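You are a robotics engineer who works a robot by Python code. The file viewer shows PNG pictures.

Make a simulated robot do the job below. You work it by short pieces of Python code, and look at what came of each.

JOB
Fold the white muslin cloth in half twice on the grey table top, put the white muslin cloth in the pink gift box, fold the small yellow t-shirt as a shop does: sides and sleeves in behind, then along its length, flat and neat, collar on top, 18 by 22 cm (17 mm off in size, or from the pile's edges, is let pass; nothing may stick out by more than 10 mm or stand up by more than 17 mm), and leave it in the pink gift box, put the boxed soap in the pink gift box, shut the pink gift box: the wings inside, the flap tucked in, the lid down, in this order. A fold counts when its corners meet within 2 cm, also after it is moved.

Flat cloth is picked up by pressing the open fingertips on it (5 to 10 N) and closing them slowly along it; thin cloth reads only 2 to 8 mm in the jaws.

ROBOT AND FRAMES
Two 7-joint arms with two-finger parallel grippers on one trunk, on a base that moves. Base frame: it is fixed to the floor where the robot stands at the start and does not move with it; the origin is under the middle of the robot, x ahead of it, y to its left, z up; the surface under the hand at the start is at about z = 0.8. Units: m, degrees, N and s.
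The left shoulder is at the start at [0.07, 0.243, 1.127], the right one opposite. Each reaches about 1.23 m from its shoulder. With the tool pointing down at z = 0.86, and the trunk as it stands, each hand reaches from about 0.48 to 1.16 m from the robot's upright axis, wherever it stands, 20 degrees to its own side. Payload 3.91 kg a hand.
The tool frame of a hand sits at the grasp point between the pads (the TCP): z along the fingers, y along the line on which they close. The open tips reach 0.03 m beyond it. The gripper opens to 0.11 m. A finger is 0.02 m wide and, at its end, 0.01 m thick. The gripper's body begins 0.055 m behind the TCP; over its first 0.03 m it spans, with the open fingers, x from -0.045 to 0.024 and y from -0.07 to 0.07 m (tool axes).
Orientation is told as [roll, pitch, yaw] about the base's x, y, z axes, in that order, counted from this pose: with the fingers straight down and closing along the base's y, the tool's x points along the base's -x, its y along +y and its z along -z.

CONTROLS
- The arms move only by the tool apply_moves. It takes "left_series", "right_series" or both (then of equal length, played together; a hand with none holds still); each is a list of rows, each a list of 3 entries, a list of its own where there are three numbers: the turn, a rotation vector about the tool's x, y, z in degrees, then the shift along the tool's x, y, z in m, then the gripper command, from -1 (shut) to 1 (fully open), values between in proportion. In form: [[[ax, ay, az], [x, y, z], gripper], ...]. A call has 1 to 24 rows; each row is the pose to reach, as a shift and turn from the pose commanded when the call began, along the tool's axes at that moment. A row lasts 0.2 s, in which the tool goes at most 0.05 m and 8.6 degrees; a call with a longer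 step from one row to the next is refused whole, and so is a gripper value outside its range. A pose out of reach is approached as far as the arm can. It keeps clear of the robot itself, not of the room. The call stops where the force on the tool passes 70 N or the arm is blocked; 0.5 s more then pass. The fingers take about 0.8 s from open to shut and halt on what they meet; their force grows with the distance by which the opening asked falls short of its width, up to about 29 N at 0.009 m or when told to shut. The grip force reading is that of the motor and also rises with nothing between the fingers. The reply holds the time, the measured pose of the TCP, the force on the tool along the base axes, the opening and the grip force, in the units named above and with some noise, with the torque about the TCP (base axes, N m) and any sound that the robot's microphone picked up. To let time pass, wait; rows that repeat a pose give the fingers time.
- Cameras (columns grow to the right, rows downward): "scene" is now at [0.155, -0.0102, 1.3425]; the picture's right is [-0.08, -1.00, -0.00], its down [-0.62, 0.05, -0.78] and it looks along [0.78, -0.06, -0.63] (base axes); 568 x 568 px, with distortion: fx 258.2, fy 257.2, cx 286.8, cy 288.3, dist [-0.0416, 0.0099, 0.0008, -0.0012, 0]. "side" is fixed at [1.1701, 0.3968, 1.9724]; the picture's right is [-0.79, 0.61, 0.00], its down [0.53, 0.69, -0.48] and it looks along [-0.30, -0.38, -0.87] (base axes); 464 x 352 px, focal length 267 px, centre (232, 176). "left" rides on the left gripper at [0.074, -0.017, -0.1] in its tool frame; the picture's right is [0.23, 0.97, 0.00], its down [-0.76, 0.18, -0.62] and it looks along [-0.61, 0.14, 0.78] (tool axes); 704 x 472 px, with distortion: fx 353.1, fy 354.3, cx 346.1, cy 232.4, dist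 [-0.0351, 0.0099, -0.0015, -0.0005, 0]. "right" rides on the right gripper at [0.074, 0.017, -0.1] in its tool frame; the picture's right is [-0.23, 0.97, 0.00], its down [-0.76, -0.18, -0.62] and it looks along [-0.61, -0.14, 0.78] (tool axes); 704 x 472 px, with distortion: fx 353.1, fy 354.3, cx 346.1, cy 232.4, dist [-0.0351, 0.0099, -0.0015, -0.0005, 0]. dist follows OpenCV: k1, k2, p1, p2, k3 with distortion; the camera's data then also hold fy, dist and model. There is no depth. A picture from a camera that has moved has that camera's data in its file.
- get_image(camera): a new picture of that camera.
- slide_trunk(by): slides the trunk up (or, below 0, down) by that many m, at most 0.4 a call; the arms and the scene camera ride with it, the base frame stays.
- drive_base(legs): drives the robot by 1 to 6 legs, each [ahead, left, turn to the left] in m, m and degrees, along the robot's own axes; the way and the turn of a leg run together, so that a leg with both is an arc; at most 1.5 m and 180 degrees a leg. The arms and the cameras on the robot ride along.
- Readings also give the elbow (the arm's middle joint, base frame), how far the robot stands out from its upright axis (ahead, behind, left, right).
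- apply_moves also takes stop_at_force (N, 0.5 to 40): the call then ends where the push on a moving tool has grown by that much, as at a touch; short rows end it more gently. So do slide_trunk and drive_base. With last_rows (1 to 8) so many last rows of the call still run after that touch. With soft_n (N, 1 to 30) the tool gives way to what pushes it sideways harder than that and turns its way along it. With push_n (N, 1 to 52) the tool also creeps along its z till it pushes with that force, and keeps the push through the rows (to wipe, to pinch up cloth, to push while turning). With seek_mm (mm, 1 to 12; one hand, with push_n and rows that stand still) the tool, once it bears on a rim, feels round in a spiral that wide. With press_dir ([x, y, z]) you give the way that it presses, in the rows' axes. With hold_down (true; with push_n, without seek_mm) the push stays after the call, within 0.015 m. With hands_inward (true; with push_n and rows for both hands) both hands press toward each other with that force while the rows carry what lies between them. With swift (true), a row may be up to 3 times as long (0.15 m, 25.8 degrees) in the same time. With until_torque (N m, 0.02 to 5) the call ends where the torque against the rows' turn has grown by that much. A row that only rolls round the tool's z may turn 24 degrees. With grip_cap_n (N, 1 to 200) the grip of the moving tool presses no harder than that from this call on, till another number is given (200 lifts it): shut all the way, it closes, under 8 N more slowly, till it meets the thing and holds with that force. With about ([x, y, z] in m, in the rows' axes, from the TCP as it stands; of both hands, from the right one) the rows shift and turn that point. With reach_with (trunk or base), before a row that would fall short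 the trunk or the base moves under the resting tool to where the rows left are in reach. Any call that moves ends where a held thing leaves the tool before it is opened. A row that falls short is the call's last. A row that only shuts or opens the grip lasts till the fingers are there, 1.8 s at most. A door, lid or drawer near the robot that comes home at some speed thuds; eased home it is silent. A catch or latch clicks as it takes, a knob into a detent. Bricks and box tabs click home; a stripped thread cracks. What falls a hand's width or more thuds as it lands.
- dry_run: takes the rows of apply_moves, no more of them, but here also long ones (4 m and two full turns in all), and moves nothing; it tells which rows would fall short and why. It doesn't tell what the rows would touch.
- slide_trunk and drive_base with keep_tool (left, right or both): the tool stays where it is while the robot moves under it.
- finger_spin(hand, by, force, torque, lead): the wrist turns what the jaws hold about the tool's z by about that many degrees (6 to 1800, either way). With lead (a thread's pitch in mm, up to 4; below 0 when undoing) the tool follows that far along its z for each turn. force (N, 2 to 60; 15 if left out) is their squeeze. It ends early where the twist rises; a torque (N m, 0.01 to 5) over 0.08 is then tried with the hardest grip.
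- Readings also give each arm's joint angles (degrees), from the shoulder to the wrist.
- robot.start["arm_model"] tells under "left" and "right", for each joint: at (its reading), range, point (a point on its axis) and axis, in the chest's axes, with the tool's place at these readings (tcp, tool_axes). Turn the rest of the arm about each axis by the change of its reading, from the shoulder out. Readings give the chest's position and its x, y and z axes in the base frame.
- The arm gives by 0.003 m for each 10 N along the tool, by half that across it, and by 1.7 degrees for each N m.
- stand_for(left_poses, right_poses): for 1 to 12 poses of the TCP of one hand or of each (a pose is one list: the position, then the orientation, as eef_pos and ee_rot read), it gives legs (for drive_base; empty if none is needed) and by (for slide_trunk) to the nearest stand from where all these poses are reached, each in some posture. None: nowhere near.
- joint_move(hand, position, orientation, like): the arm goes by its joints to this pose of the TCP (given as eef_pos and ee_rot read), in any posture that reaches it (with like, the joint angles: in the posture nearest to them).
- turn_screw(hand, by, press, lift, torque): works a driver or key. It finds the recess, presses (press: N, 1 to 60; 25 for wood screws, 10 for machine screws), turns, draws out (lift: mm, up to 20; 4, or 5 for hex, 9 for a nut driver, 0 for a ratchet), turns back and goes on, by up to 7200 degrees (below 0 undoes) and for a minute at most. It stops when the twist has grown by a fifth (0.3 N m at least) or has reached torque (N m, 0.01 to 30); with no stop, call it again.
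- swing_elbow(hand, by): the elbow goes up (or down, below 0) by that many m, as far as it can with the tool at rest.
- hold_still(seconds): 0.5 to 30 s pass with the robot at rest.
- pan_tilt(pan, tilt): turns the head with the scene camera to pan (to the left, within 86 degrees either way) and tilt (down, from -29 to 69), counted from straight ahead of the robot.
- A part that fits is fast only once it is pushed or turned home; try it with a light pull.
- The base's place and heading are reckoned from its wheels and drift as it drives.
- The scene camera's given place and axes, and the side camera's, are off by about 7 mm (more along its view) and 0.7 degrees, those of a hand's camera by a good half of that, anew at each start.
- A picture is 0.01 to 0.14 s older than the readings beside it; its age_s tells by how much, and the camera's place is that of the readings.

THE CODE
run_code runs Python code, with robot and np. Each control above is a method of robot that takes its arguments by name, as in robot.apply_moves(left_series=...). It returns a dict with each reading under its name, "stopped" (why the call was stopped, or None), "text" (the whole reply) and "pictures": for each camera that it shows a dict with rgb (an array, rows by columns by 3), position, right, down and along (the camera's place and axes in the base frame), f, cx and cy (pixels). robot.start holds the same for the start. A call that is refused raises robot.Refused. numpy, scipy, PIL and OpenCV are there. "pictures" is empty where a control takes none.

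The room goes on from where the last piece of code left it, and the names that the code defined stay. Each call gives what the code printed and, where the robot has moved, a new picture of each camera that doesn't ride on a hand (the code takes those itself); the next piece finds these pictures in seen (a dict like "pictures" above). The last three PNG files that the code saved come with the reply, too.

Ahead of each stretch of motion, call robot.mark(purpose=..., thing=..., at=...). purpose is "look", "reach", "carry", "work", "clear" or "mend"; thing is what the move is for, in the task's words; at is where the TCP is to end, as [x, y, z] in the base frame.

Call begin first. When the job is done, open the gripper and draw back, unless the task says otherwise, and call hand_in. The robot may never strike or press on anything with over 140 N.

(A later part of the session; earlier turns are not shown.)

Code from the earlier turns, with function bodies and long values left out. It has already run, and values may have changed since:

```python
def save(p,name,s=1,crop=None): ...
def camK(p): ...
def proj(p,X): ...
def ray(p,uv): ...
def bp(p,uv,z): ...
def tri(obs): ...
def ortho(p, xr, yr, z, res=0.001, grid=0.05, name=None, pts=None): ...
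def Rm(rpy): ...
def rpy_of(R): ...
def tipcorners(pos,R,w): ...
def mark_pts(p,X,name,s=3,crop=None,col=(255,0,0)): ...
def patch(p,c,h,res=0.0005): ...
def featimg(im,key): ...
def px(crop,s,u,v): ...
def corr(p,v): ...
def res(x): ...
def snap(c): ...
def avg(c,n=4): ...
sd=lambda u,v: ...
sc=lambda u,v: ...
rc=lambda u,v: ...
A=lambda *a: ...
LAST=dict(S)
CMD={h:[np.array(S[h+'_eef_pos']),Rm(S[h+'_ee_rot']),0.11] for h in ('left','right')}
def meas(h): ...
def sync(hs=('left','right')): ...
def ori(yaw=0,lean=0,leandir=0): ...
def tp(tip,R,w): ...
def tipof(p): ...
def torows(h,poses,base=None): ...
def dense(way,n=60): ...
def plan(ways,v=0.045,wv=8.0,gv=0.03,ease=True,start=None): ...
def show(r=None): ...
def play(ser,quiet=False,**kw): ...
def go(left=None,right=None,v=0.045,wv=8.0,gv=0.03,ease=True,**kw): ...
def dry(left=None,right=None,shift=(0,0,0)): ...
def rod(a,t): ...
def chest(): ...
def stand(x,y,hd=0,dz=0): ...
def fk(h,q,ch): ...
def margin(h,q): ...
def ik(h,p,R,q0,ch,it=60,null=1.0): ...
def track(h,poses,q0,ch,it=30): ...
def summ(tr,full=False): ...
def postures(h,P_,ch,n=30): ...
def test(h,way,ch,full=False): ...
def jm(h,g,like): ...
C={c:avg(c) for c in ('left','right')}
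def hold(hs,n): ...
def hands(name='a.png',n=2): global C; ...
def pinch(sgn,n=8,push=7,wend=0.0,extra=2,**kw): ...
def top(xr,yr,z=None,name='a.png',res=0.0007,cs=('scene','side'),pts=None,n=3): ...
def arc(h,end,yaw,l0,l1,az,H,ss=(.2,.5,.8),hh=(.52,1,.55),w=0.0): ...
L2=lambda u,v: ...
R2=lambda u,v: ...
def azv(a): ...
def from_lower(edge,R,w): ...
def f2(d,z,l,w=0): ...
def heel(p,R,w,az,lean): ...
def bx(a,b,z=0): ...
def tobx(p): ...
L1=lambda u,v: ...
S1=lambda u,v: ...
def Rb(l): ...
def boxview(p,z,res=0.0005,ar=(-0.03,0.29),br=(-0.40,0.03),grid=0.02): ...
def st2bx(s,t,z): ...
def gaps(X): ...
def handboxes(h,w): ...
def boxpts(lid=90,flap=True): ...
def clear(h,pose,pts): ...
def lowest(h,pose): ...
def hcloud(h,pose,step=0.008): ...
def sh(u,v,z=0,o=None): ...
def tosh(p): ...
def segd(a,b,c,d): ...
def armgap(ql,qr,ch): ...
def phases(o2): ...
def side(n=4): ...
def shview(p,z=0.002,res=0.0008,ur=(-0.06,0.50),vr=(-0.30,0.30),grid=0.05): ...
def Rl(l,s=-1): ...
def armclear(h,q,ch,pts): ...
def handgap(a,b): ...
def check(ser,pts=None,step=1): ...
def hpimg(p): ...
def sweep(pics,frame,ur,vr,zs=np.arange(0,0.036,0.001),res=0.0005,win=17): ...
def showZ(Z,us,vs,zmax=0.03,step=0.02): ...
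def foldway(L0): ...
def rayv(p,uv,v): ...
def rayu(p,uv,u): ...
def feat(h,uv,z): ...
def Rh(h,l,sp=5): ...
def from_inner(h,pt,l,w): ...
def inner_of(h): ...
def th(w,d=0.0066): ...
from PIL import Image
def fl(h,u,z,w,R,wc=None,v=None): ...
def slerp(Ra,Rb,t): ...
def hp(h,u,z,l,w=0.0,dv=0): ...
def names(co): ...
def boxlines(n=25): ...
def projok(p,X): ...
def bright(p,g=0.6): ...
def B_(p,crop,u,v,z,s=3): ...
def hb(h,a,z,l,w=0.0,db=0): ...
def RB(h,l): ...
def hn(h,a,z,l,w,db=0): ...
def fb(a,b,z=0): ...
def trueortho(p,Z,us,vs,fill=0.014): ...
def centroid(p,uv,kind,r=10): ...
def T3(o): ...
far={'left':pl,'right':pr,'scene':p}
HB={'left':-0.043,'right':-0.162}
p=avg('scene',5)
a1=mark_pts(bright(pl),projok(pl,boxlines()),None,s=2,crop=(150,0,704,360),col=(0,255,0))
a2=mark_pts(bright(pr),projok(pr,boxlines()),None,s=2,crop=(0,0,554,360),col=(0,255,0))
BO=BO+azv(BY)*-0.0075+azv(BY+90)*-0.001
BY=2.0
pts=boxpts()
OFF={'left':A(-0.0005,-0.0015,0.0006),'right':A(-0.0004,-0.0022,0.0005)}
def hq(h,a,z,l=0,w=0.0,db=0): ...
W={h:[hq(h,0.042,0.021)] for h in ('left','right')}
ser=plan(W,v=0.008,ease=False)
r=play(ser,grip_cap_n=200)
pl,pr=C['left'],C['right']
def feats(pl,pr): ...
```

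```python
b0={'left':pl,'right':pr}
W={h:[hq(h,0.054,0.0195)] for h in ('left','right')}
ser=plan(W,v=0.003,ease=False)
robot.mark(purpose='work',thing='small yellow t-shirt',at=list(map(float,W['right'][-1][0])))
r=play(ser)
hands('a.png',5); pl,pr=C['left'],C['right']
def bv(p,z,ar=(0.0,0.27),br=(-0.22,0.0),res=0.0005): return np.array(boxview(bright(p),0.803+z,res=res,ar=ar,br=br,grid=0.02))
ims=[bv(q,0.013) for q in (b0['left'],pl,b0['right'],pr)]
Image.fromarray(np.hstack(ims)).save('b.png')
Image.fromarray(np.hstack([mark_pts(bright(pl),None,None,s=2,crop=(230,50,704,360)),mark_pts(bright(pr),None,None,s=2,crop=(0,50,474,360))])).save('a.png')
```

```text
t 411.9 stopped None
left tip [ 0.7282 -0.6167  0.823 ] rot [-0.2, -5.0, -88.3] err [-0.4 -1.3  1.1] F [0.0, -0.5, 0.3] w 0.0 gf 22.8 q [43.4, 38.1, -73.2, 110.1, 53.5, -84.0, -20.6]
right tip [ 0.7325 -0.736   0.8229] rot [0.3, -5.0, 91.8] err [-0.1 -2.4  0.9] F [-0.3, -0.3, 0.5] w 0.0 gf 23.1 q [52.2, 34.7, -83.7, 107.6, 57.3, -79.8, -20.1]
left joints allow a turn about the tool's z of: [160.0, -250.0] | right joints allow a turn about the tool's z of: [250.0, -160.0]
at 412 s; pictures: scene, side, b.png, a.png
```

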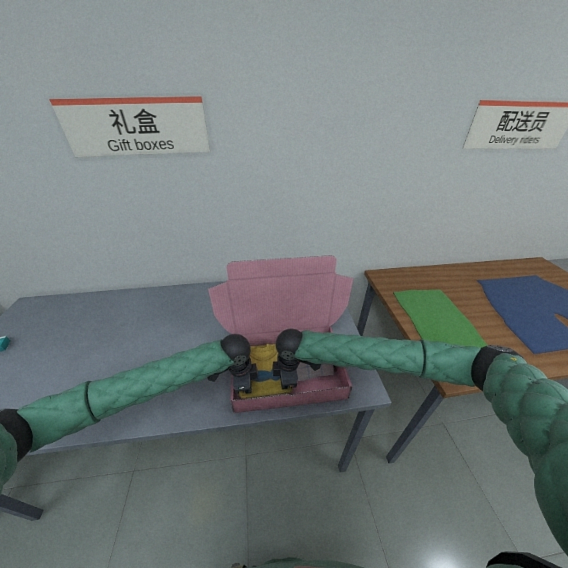

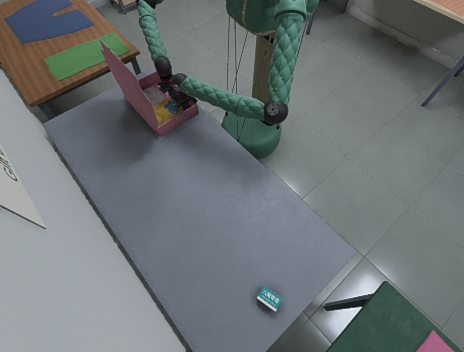

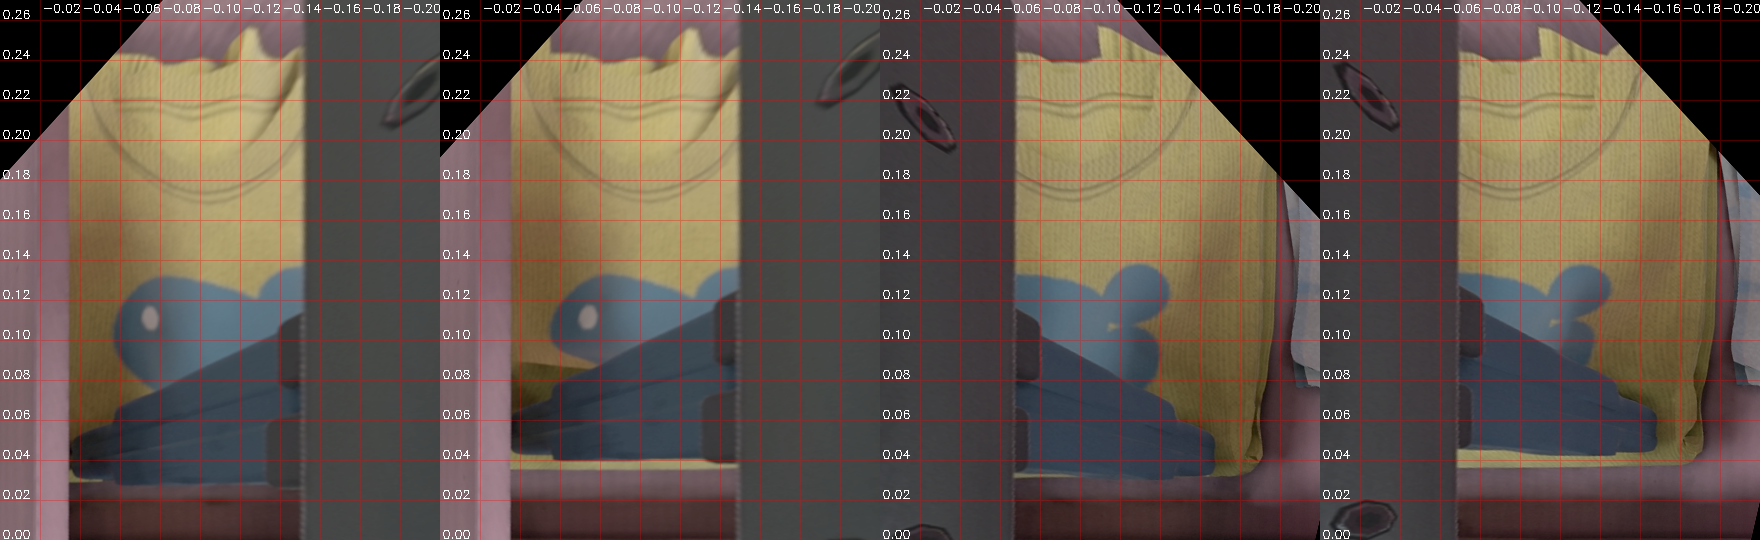

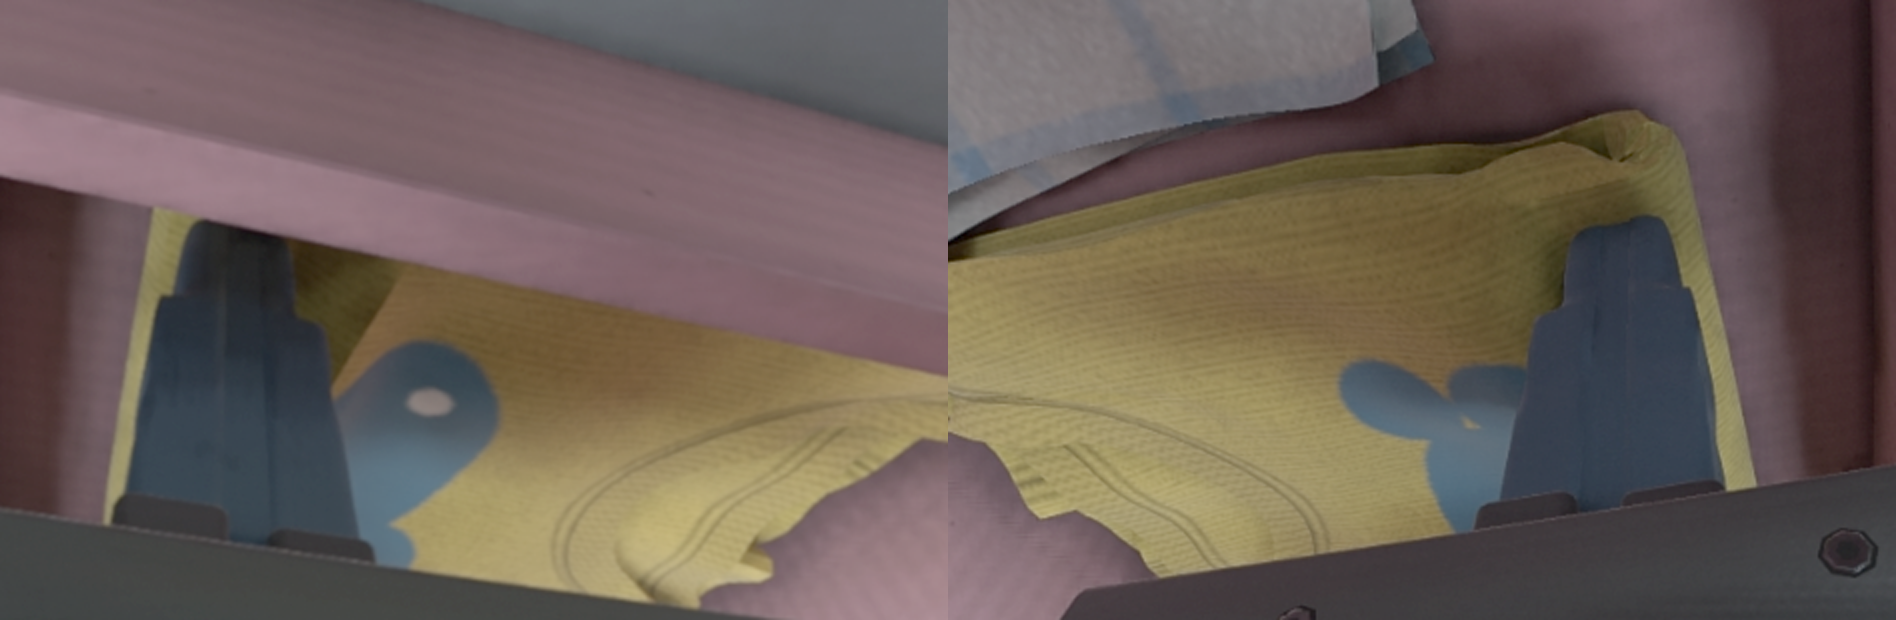

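```python
HS={'left':-0.029,'right':-0.175}
def hs(h,a,z,l=24,w=0.0): return hq(h,a,z,l,w,HS[h]-HB[h])
W={h:[hq(h,0.055,0.05,2),hq(h,0.13,0.065,14,0,(HS[h]-HB[h])*0.6),hs(h,0.2,0.05),hs(h,0.206,0.034)] for h in ('left','right')}
ser=plan(W,v=0.03,wv=6)
check(ser,pts)
print([clear(h,hs(h,0.22,0.014),pts) for h in HS])
robot.mark(purpose='reach',thing='small yellow t-shirt',at=list(map(float,W['right'][-1][0])))
r=play(ser)
F0={h:np.array(r[h+'_contact_force']) for h in HS}
hands('a.png',5); pl,pr=C['left'],C['right']; p=avg('scene',4)
mark_pts(p,None,'b.png',s=6,crop=(200,290,370,430));
```

```text
left maxerr 0.000 minmargin 32 qend [ 51.  38. -79. 101.  36. -69. -20.] low ('body', 0.0824) box ('body', 0.0117) arm 0.086
right maxerr 0.000 minmargin 34 qend [ 53.  32. -81.  98.  37. -68. -24.] low ('body', 0.0825) box ('body', 0.0215) arm 0.086
rows 8 armgap 0.124 handgap 0.039
[('body', -0.0044), ('body', 0.0072)]
t 414.3 stopped None
left tip [ 0.8793 -0.598   0.8371] rot [24.2, -4.5, -89.9] err [-0.8 -2.   0.7] F [0.8, -0.8, -0.1] w 0.0 gf 22.8 q [46.6, 37.2, -73.3, 103.0, 33.9, -72.1, -22.3]
right tip [ 0.8845 -0.7434  0.8375] rot [-24.1, -4.5, 94.0] err [-0.6 -2.1  1. ] F [-0.3, 0.0, -0.1] w 0.0 gf 22.5 q [54.5, 33.2, -83.0, 100.2, 37.4, -68.2, -21.4]
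left joints allow a turn about the tool's z of: [200.0, -230.0] | right joints allow a turn about the tool's z of: [250.0, -190.0]
at 414 s; pictures: scene, side, a.png, b.png
```

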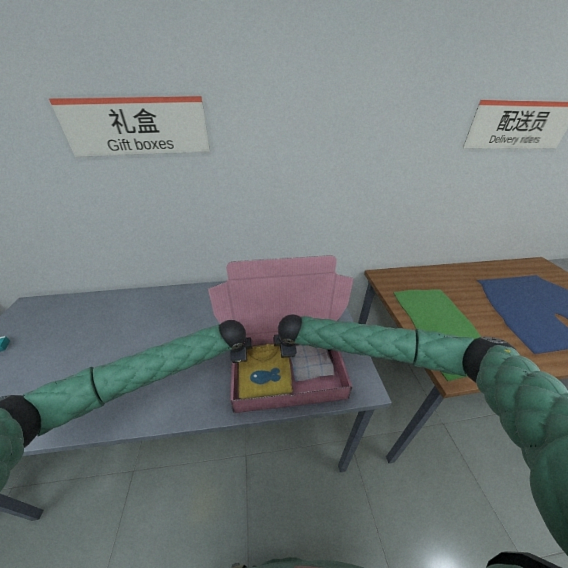

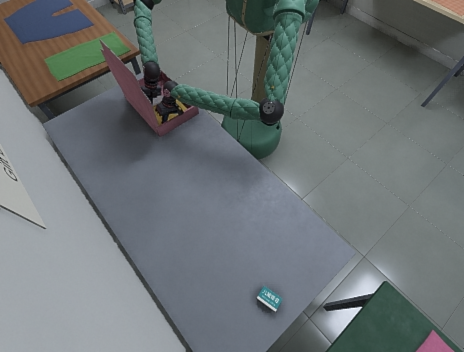

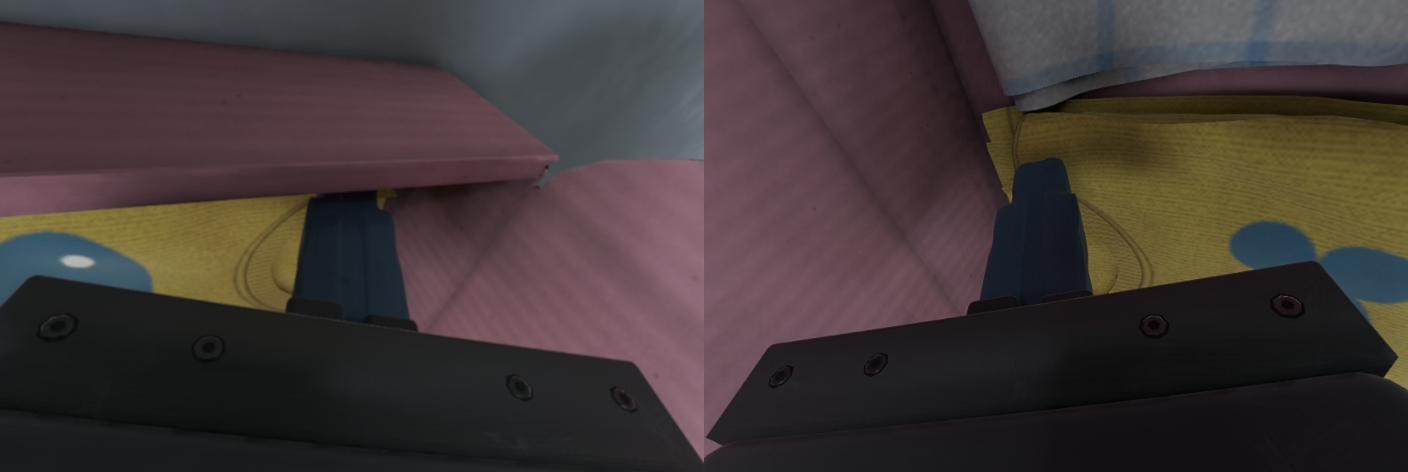

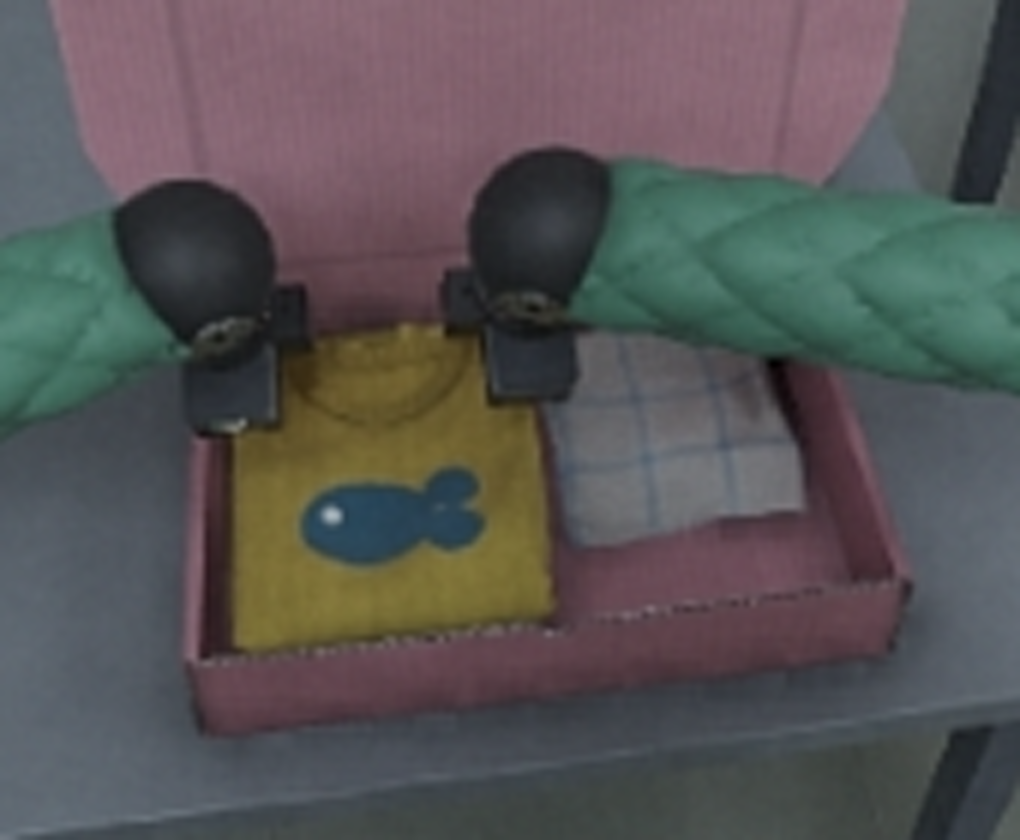

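```python
HS={'left':-0.038,'right':-0.172}
print([clear(h,hs(h,0.219,0.012),pts) for h in HS])
W={'left':[hs('left',0.205,0.0145)],'right':[hs('right',0.205,0.0135)]}
ser=plan(W,v=0.007,ease=False)
robot.mark(purpose='work',thing='small yellow t-shirt',at=list(map(float,W['right'][-1][0])))
s0={'left':pl,'right':pr,'scene':p}
r=play(ser)
print({h:np.array(r[h+'_contact_force'])-F0[h] for h in HS})
hands('a.png',5); pl,pr=C['left'],C['right']; p=avg('scene',4)
```

```text
[('body', 0.0043), ('body', 0.0084)]
t 415.6 stopped None
left tip [ 0.8791 -0.6066  0.8179] rot [24.2, -4.5, -89.9] err [-0.4 -1.6  1. ] F [0.4, -0.1, 0.3] w 0.0 gf 22.6 q [45.8, 35.9, -73.8, 101.3, 32.6, -71.0, -22.0]
right tip [ 0.8834 -0.7403  0.8168] rot [-24.1, -4.5, 94.0] err [-0.6 -1.9  0.8] F [-0.2, -0.7, 0.6] w 0.0 gf 22.5 q [53.9, 32.4, -84.1, 98.6, 36.4, -66.8, -20.9]
left joints allow a turn about the tool's z of: [200.0, -230.0] | right joints allow a turn about the tool's z of: [250.0, -190.0]
{'left': array([-0.4,  0.7,  0.4]), 'right': array([ 0.1, -0.7,  0.7])}
at 416 s; pictures: scene, side, a.png
```

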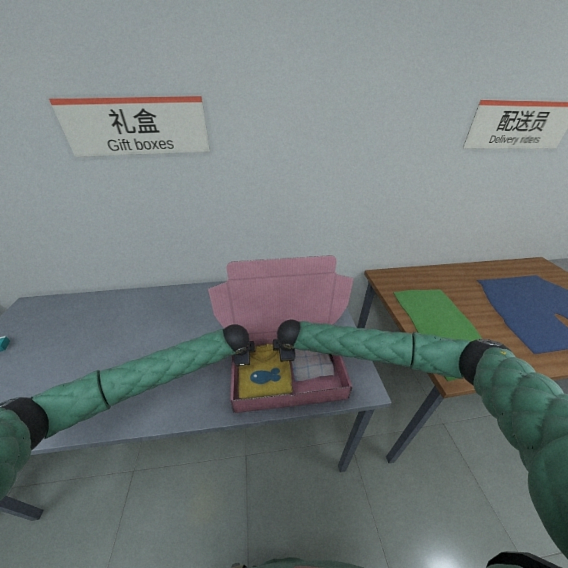

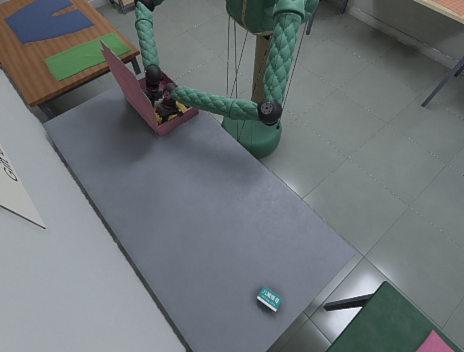

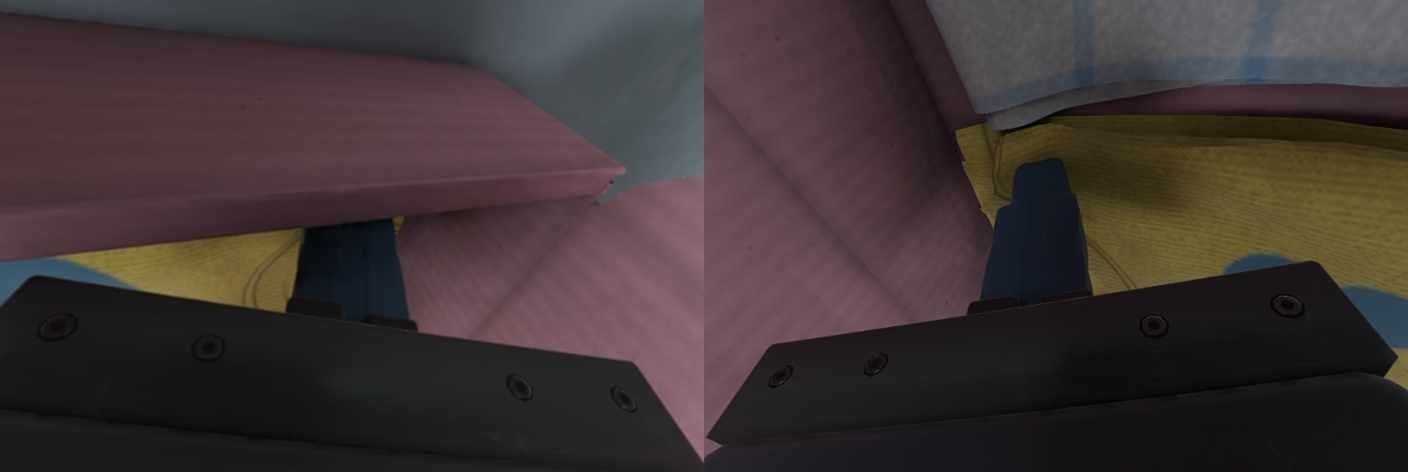

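```python
s1={'left':pl,'right':pr,'scene':p}
W={'left':[hs('left',0.211,0.0133)],'right':[hs('right',0.211,0.0125)]}
ser=plan(W,v=0.002,ease=False)
r=play(ser)
print({h:np.array(r[h+'_contact_force'])-F0[h] for h in HS})
hands('a.png',5); pl,pr=C['left'],C['right']; p=avg('scene',4)
ims=[bv(q,0.006,ar=(0.1,0.27),br=(-0.23,-0.1),res=0.00025) for q in (s0['right'],s1['right'],pr)]
Image.fromarray(np.hstack(ims)).save('b.png')
ims=[bv(q,0.015,ar=(0.0,0.27),br=(-0.22,0.01),res=0.0004) for q in (s1['scene'],p)]
Image.fromarray(np.hstack(ims)).save('c.png')
```

```text
t 416.7 stopped None
left tip [ 0.8844 -0.606   0.8168] rot [24.2, -4.5, -89.9] err [-1.1 -1.2  1.1] F [-0.3, 0.0, 0.4] w 0.0 gf 22.7 q [46.0, 35.7, -73.7, 100.5, 32.9, -70.7, -22.5]
right tip [ 0.8892 -0.74    0.8161] rot [-24.1, -4.5, 94.0] err [-0.8 -1.9  1.1] F [-1.1, -0.1, 0.7] w 0.0 gf 22.7 q [54.0, 32.1, -84.0, 97.7, 36.8, -66.4, -21.4]
left joints allow a turn about the tool's z of: [200.0, -230.0] | right joints allow a turn about the tool's z of: [250.0, -190.0]
{'left': array([-1.1,  0.8,  0.5]), 'right': array([-0.8, -0.1,  0.8])}
at 417 s; pictures: scene, side, a.png, b.png, c.png
```

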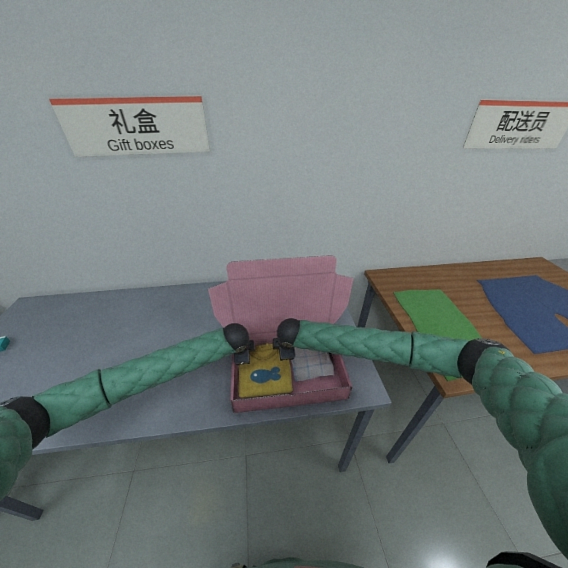

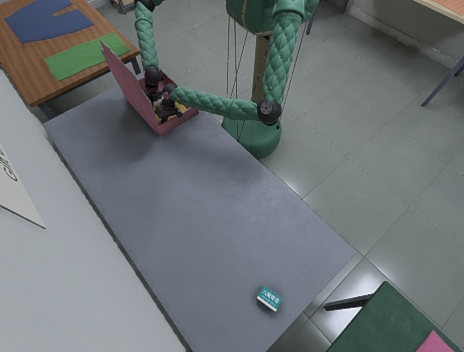

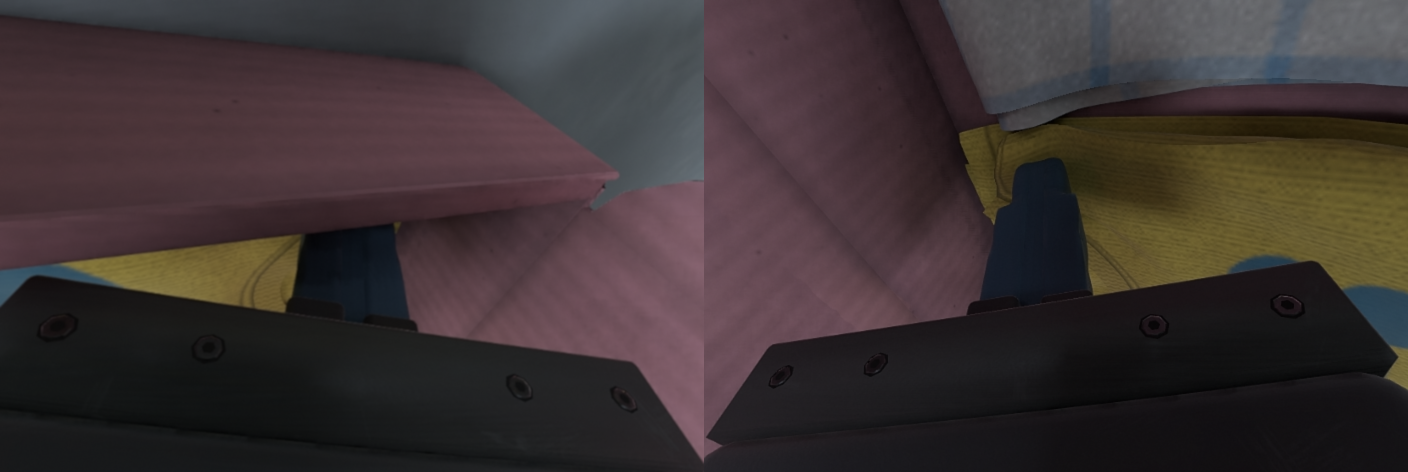

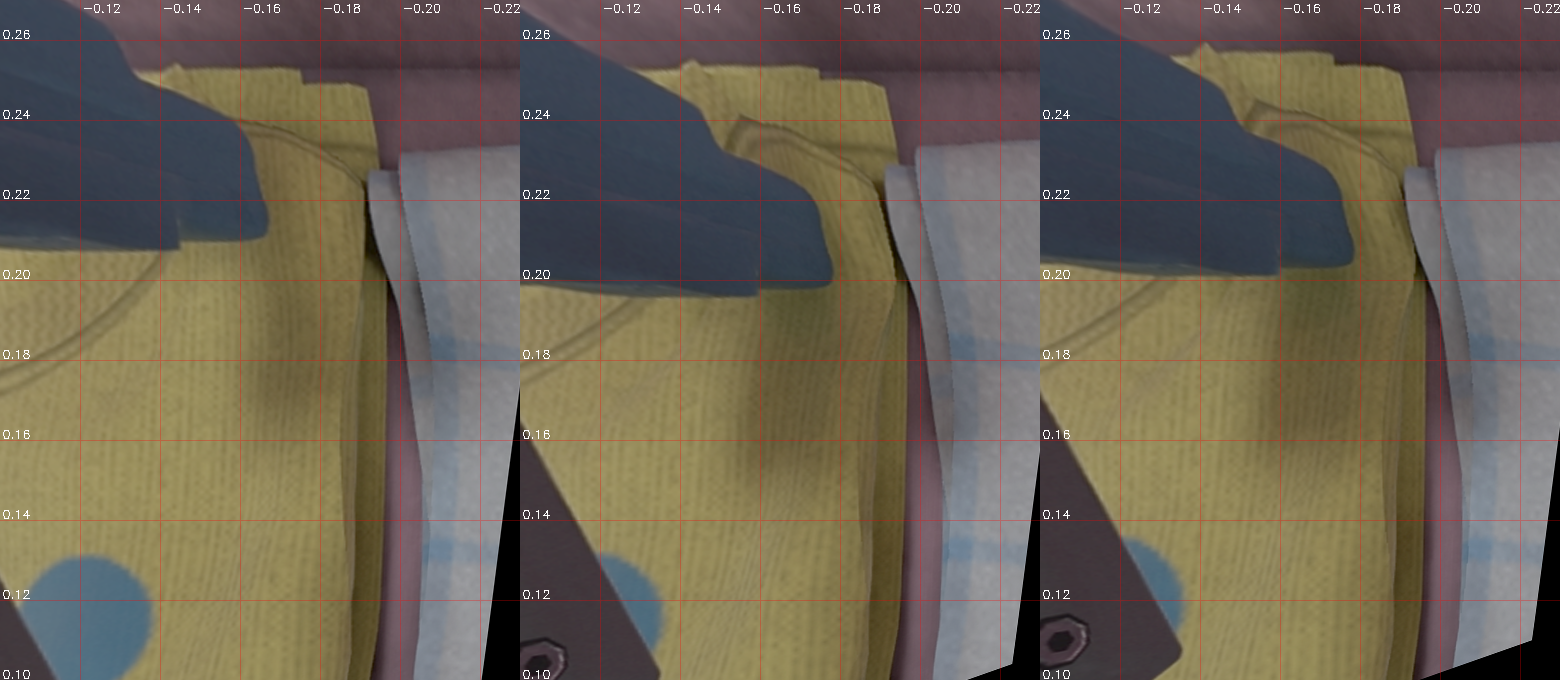

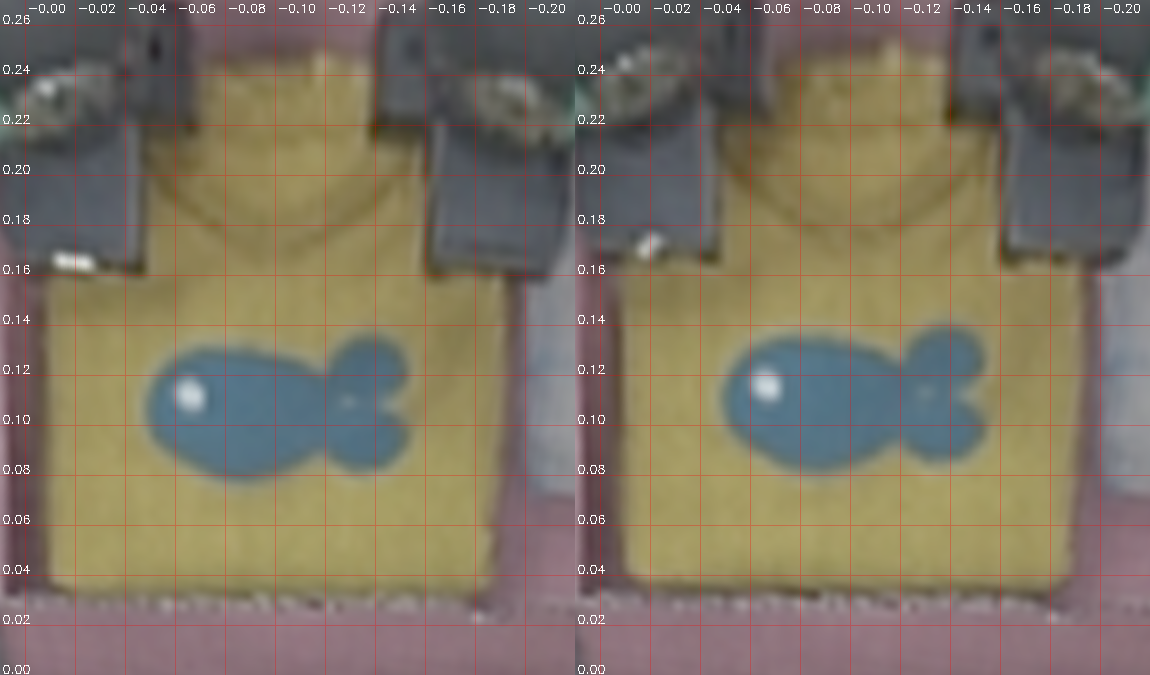

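```python
s2={'left':pl,'right':pr,'scene':p}
W={'left':[hs('left',0.218,0.0135)],'right':[hs('right',0.218,0.0128)]}
ser=plan(W,v=0.002,ease=False)
r=play(ser)
print({h:np.array(r[h+'_contact_force'])-F0[h] for h in HS})
hands('a.png',5); pl,pr=C['left'],C['right']; p=avg('scene',4)
ims=[bv(q,0.006,ar=(0.1,0.27),br=(-0.23,-0.1),res=0.00025) for q in (s1['right'],s2['right'],pr)]
Image.fromarray(np.hstack(ims)).save('b.png')
ims=[bv(q,0.015,ar=(0.0,0.27),br=(-0.22,0.01),res=0.0004) for q in (s2['scene'],p)]
Image.fromarray(np.hstack(ims)).save('c.png')
```

```text
t 417.8 stopped None
left tip [ 0.892 -0.606  0.817] rot [24.1, -4.5, -89.9] err [-0.5 -1.4  1.1] F [-0.3, -0.3, 0.4] w 0.0 gf 22.5 q [46.3, 35.3, -73.5, 99.6, 33.3, -70.4, -23.1]
right tip [ 0.8959 -0.7403  0.8159] rot [-24.1, -4.5, 94.1] err [-1.1 -2.4  0.6] F [-0.9, -0.3, 0.9] w 0.0 gf 23.0 q [54.2, 31.9, -83.8, 96.9, 37.2, -66.1, -22.0]
left joints allow a turn about the tool's z of: [200.0, -230.0] | right joints allow a turn about the tool's z of: [250.0, -190.0]
{'left': array([-1.1,  0.5,  0.5]), 'right': array([-0.6, -0.3,  1. ])}
at 418 s; pictures: scene, side, a.png, b.png, c.png
```

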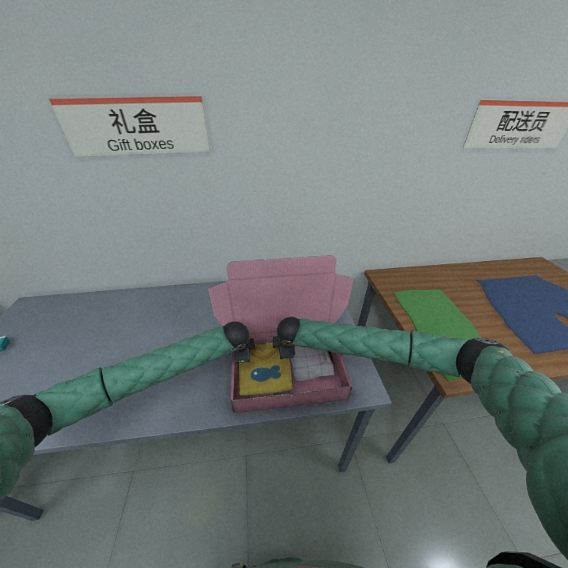

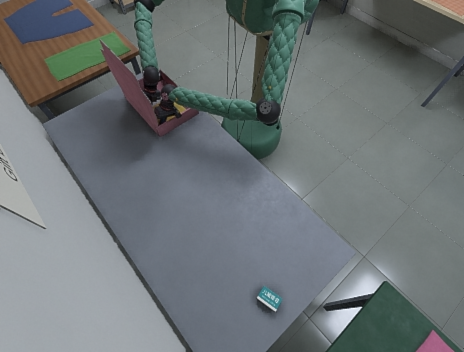

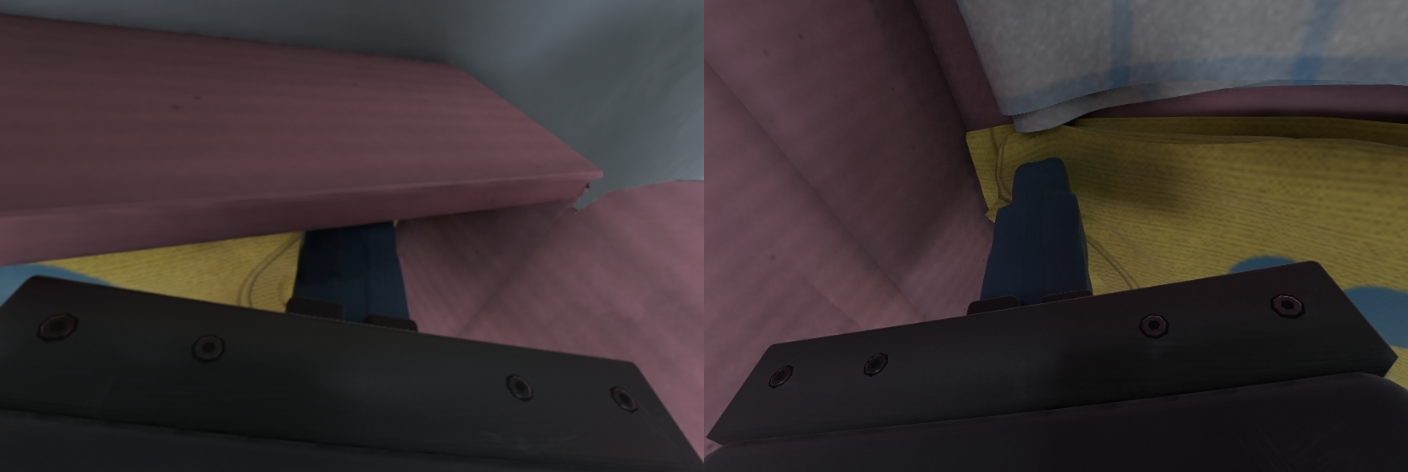

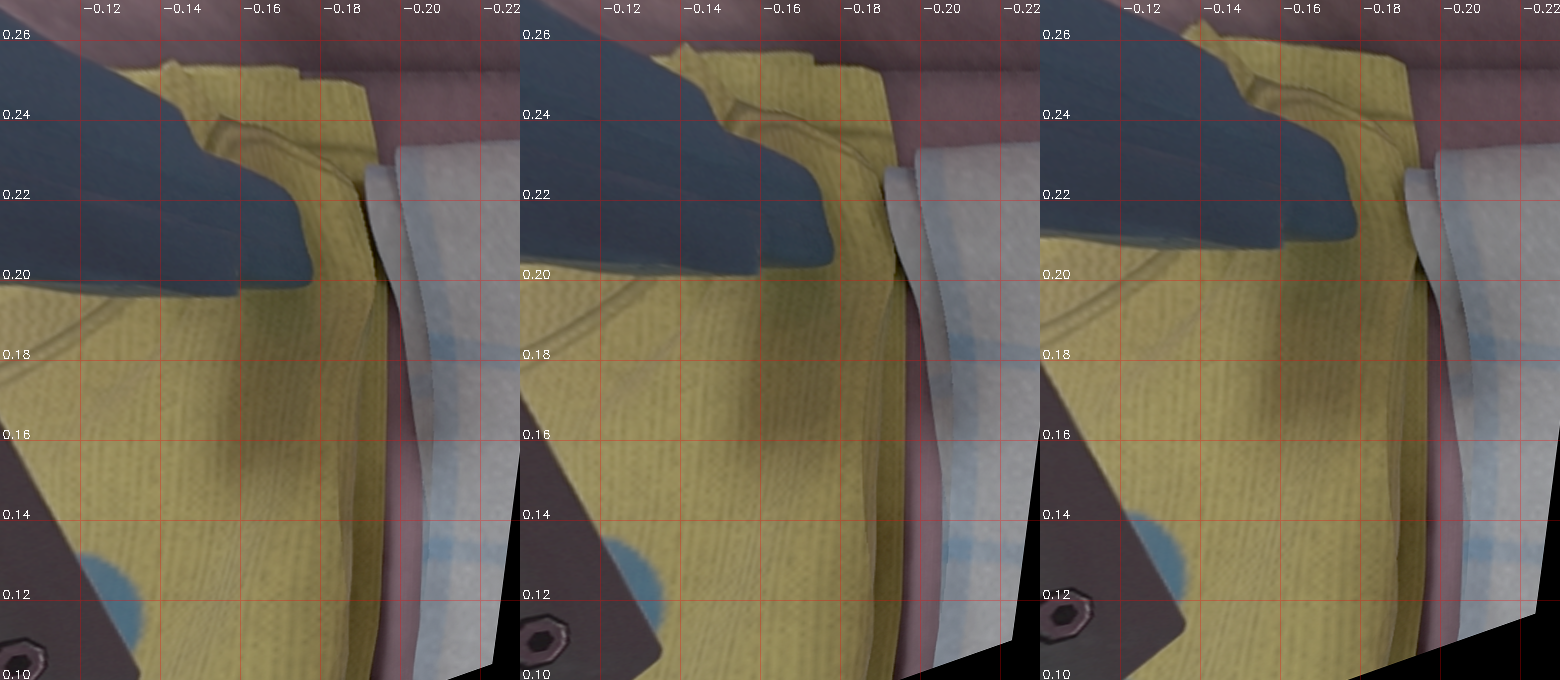

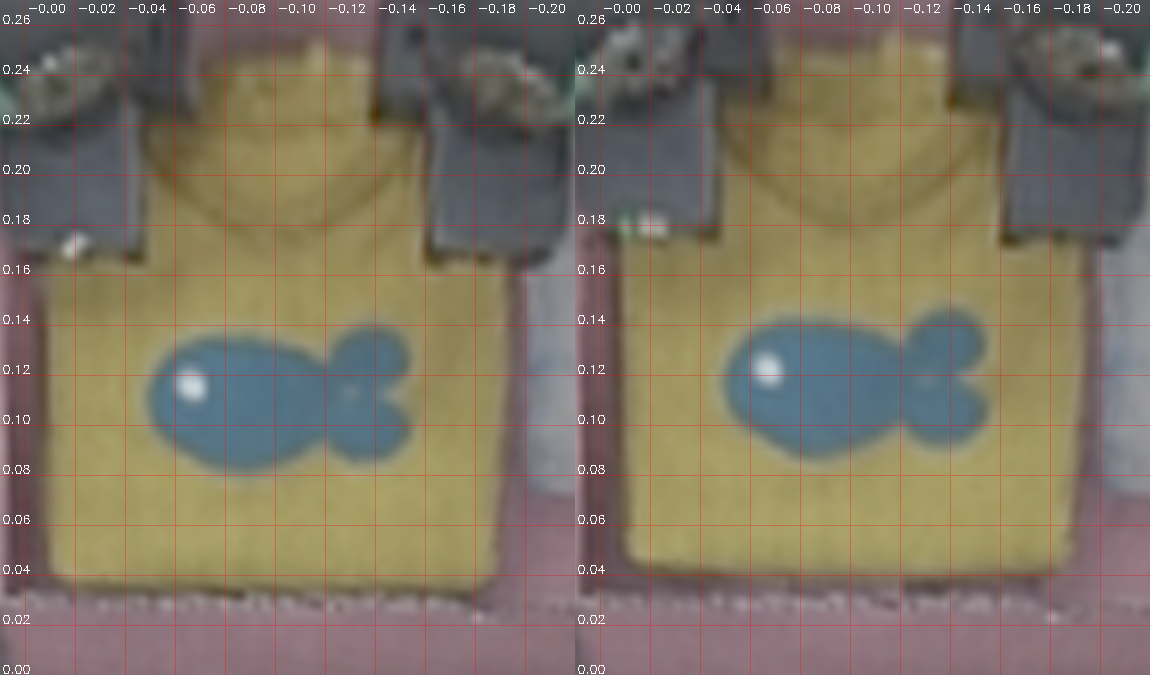

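```python
s3={'left':pl,'right':pr,'scene':p}
W={'left':[hs('left',0.2235,0.0137,25.5)],'right':[hs('right',0.2235,0.013,25.5)]}
ser=plan(W,v=0.002,ease=False);check(ser,pts)
r=play(ser)
print({h:np.array(r[h+'_contact_force'])-F0[h] for h in HS})
hands('a.png',5); pl,pr=C['left'],C['right']; p=avg('scene',4)
ims=[bv(q,0.006,ar=(0.1,0.275),br=(-0.23,-0.1),res=0.00025) for q in (s2['right'],s3['right'],pr)]
Image.fromarray(np.hstack(ims)).save('b.png')
ims=[bv(q,0.015,ar=(0.0,0.27),br=(-0.22,0.01),res=0.0004) for q in (s3['scene'],p)]
Image.fromarray(np.hstack(ims)).save('c.png')
Image.fromarray(np.vstack([mark_pts(bright(q),None,None,s=3,crop=(230,90,704,260)) for q in (s1['right'],s3['right'],pr)])).save('a.png')
```

```text
left maxerr 0.000 minmargin 46 qend [ 46.  35. -73.  98.  32. -69. -24.] low ('body', 0.0595) box ('body', 0.0041) arm 0.073
right maxerr 0.000 minmargin 48 qend [ 50.  31. -78.  95.  34. -67. -26.] low ('body', 0.0589) box ('body', 0.0066) arm 0.074
rows 3 armgap 0.139 handgap 0.054
t 419.1 stopped None
left tip [ 0.8973 -0.6056  0.8169] rot [25.5, -4.7, -90.0] err [-0.5 -1.1  0.8] F [-0.1, -0.2, 0.4] w 0.0 gf 22.9 q [46.1, 35.3, -73.5, 99.4, 32.0, -69.5, -22.8]
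right tip [ 0.9019 -0.7402  0.816 ] rot [-25.6, -4.7, 94.1] err [-0.6 -2.6  0.5] F [-1.2, -0.5, 0.7] w 0.0 gf 22.8 q [54.0, 31.8, -83.7, 96.6, 35.5, -65.2, -21.5]
left joints allow a turn about the tool's z of: [200.0, -230.0] | right joints allow a turn about the tool's z of: [240.0, -190.0]
{'left': array([-0.9,  0.6,  0.5]), 'right': array([-0.9, -0.5,  0.8])}
at 419 s; pictures: scene, side, b.png, c.png, a.png
```

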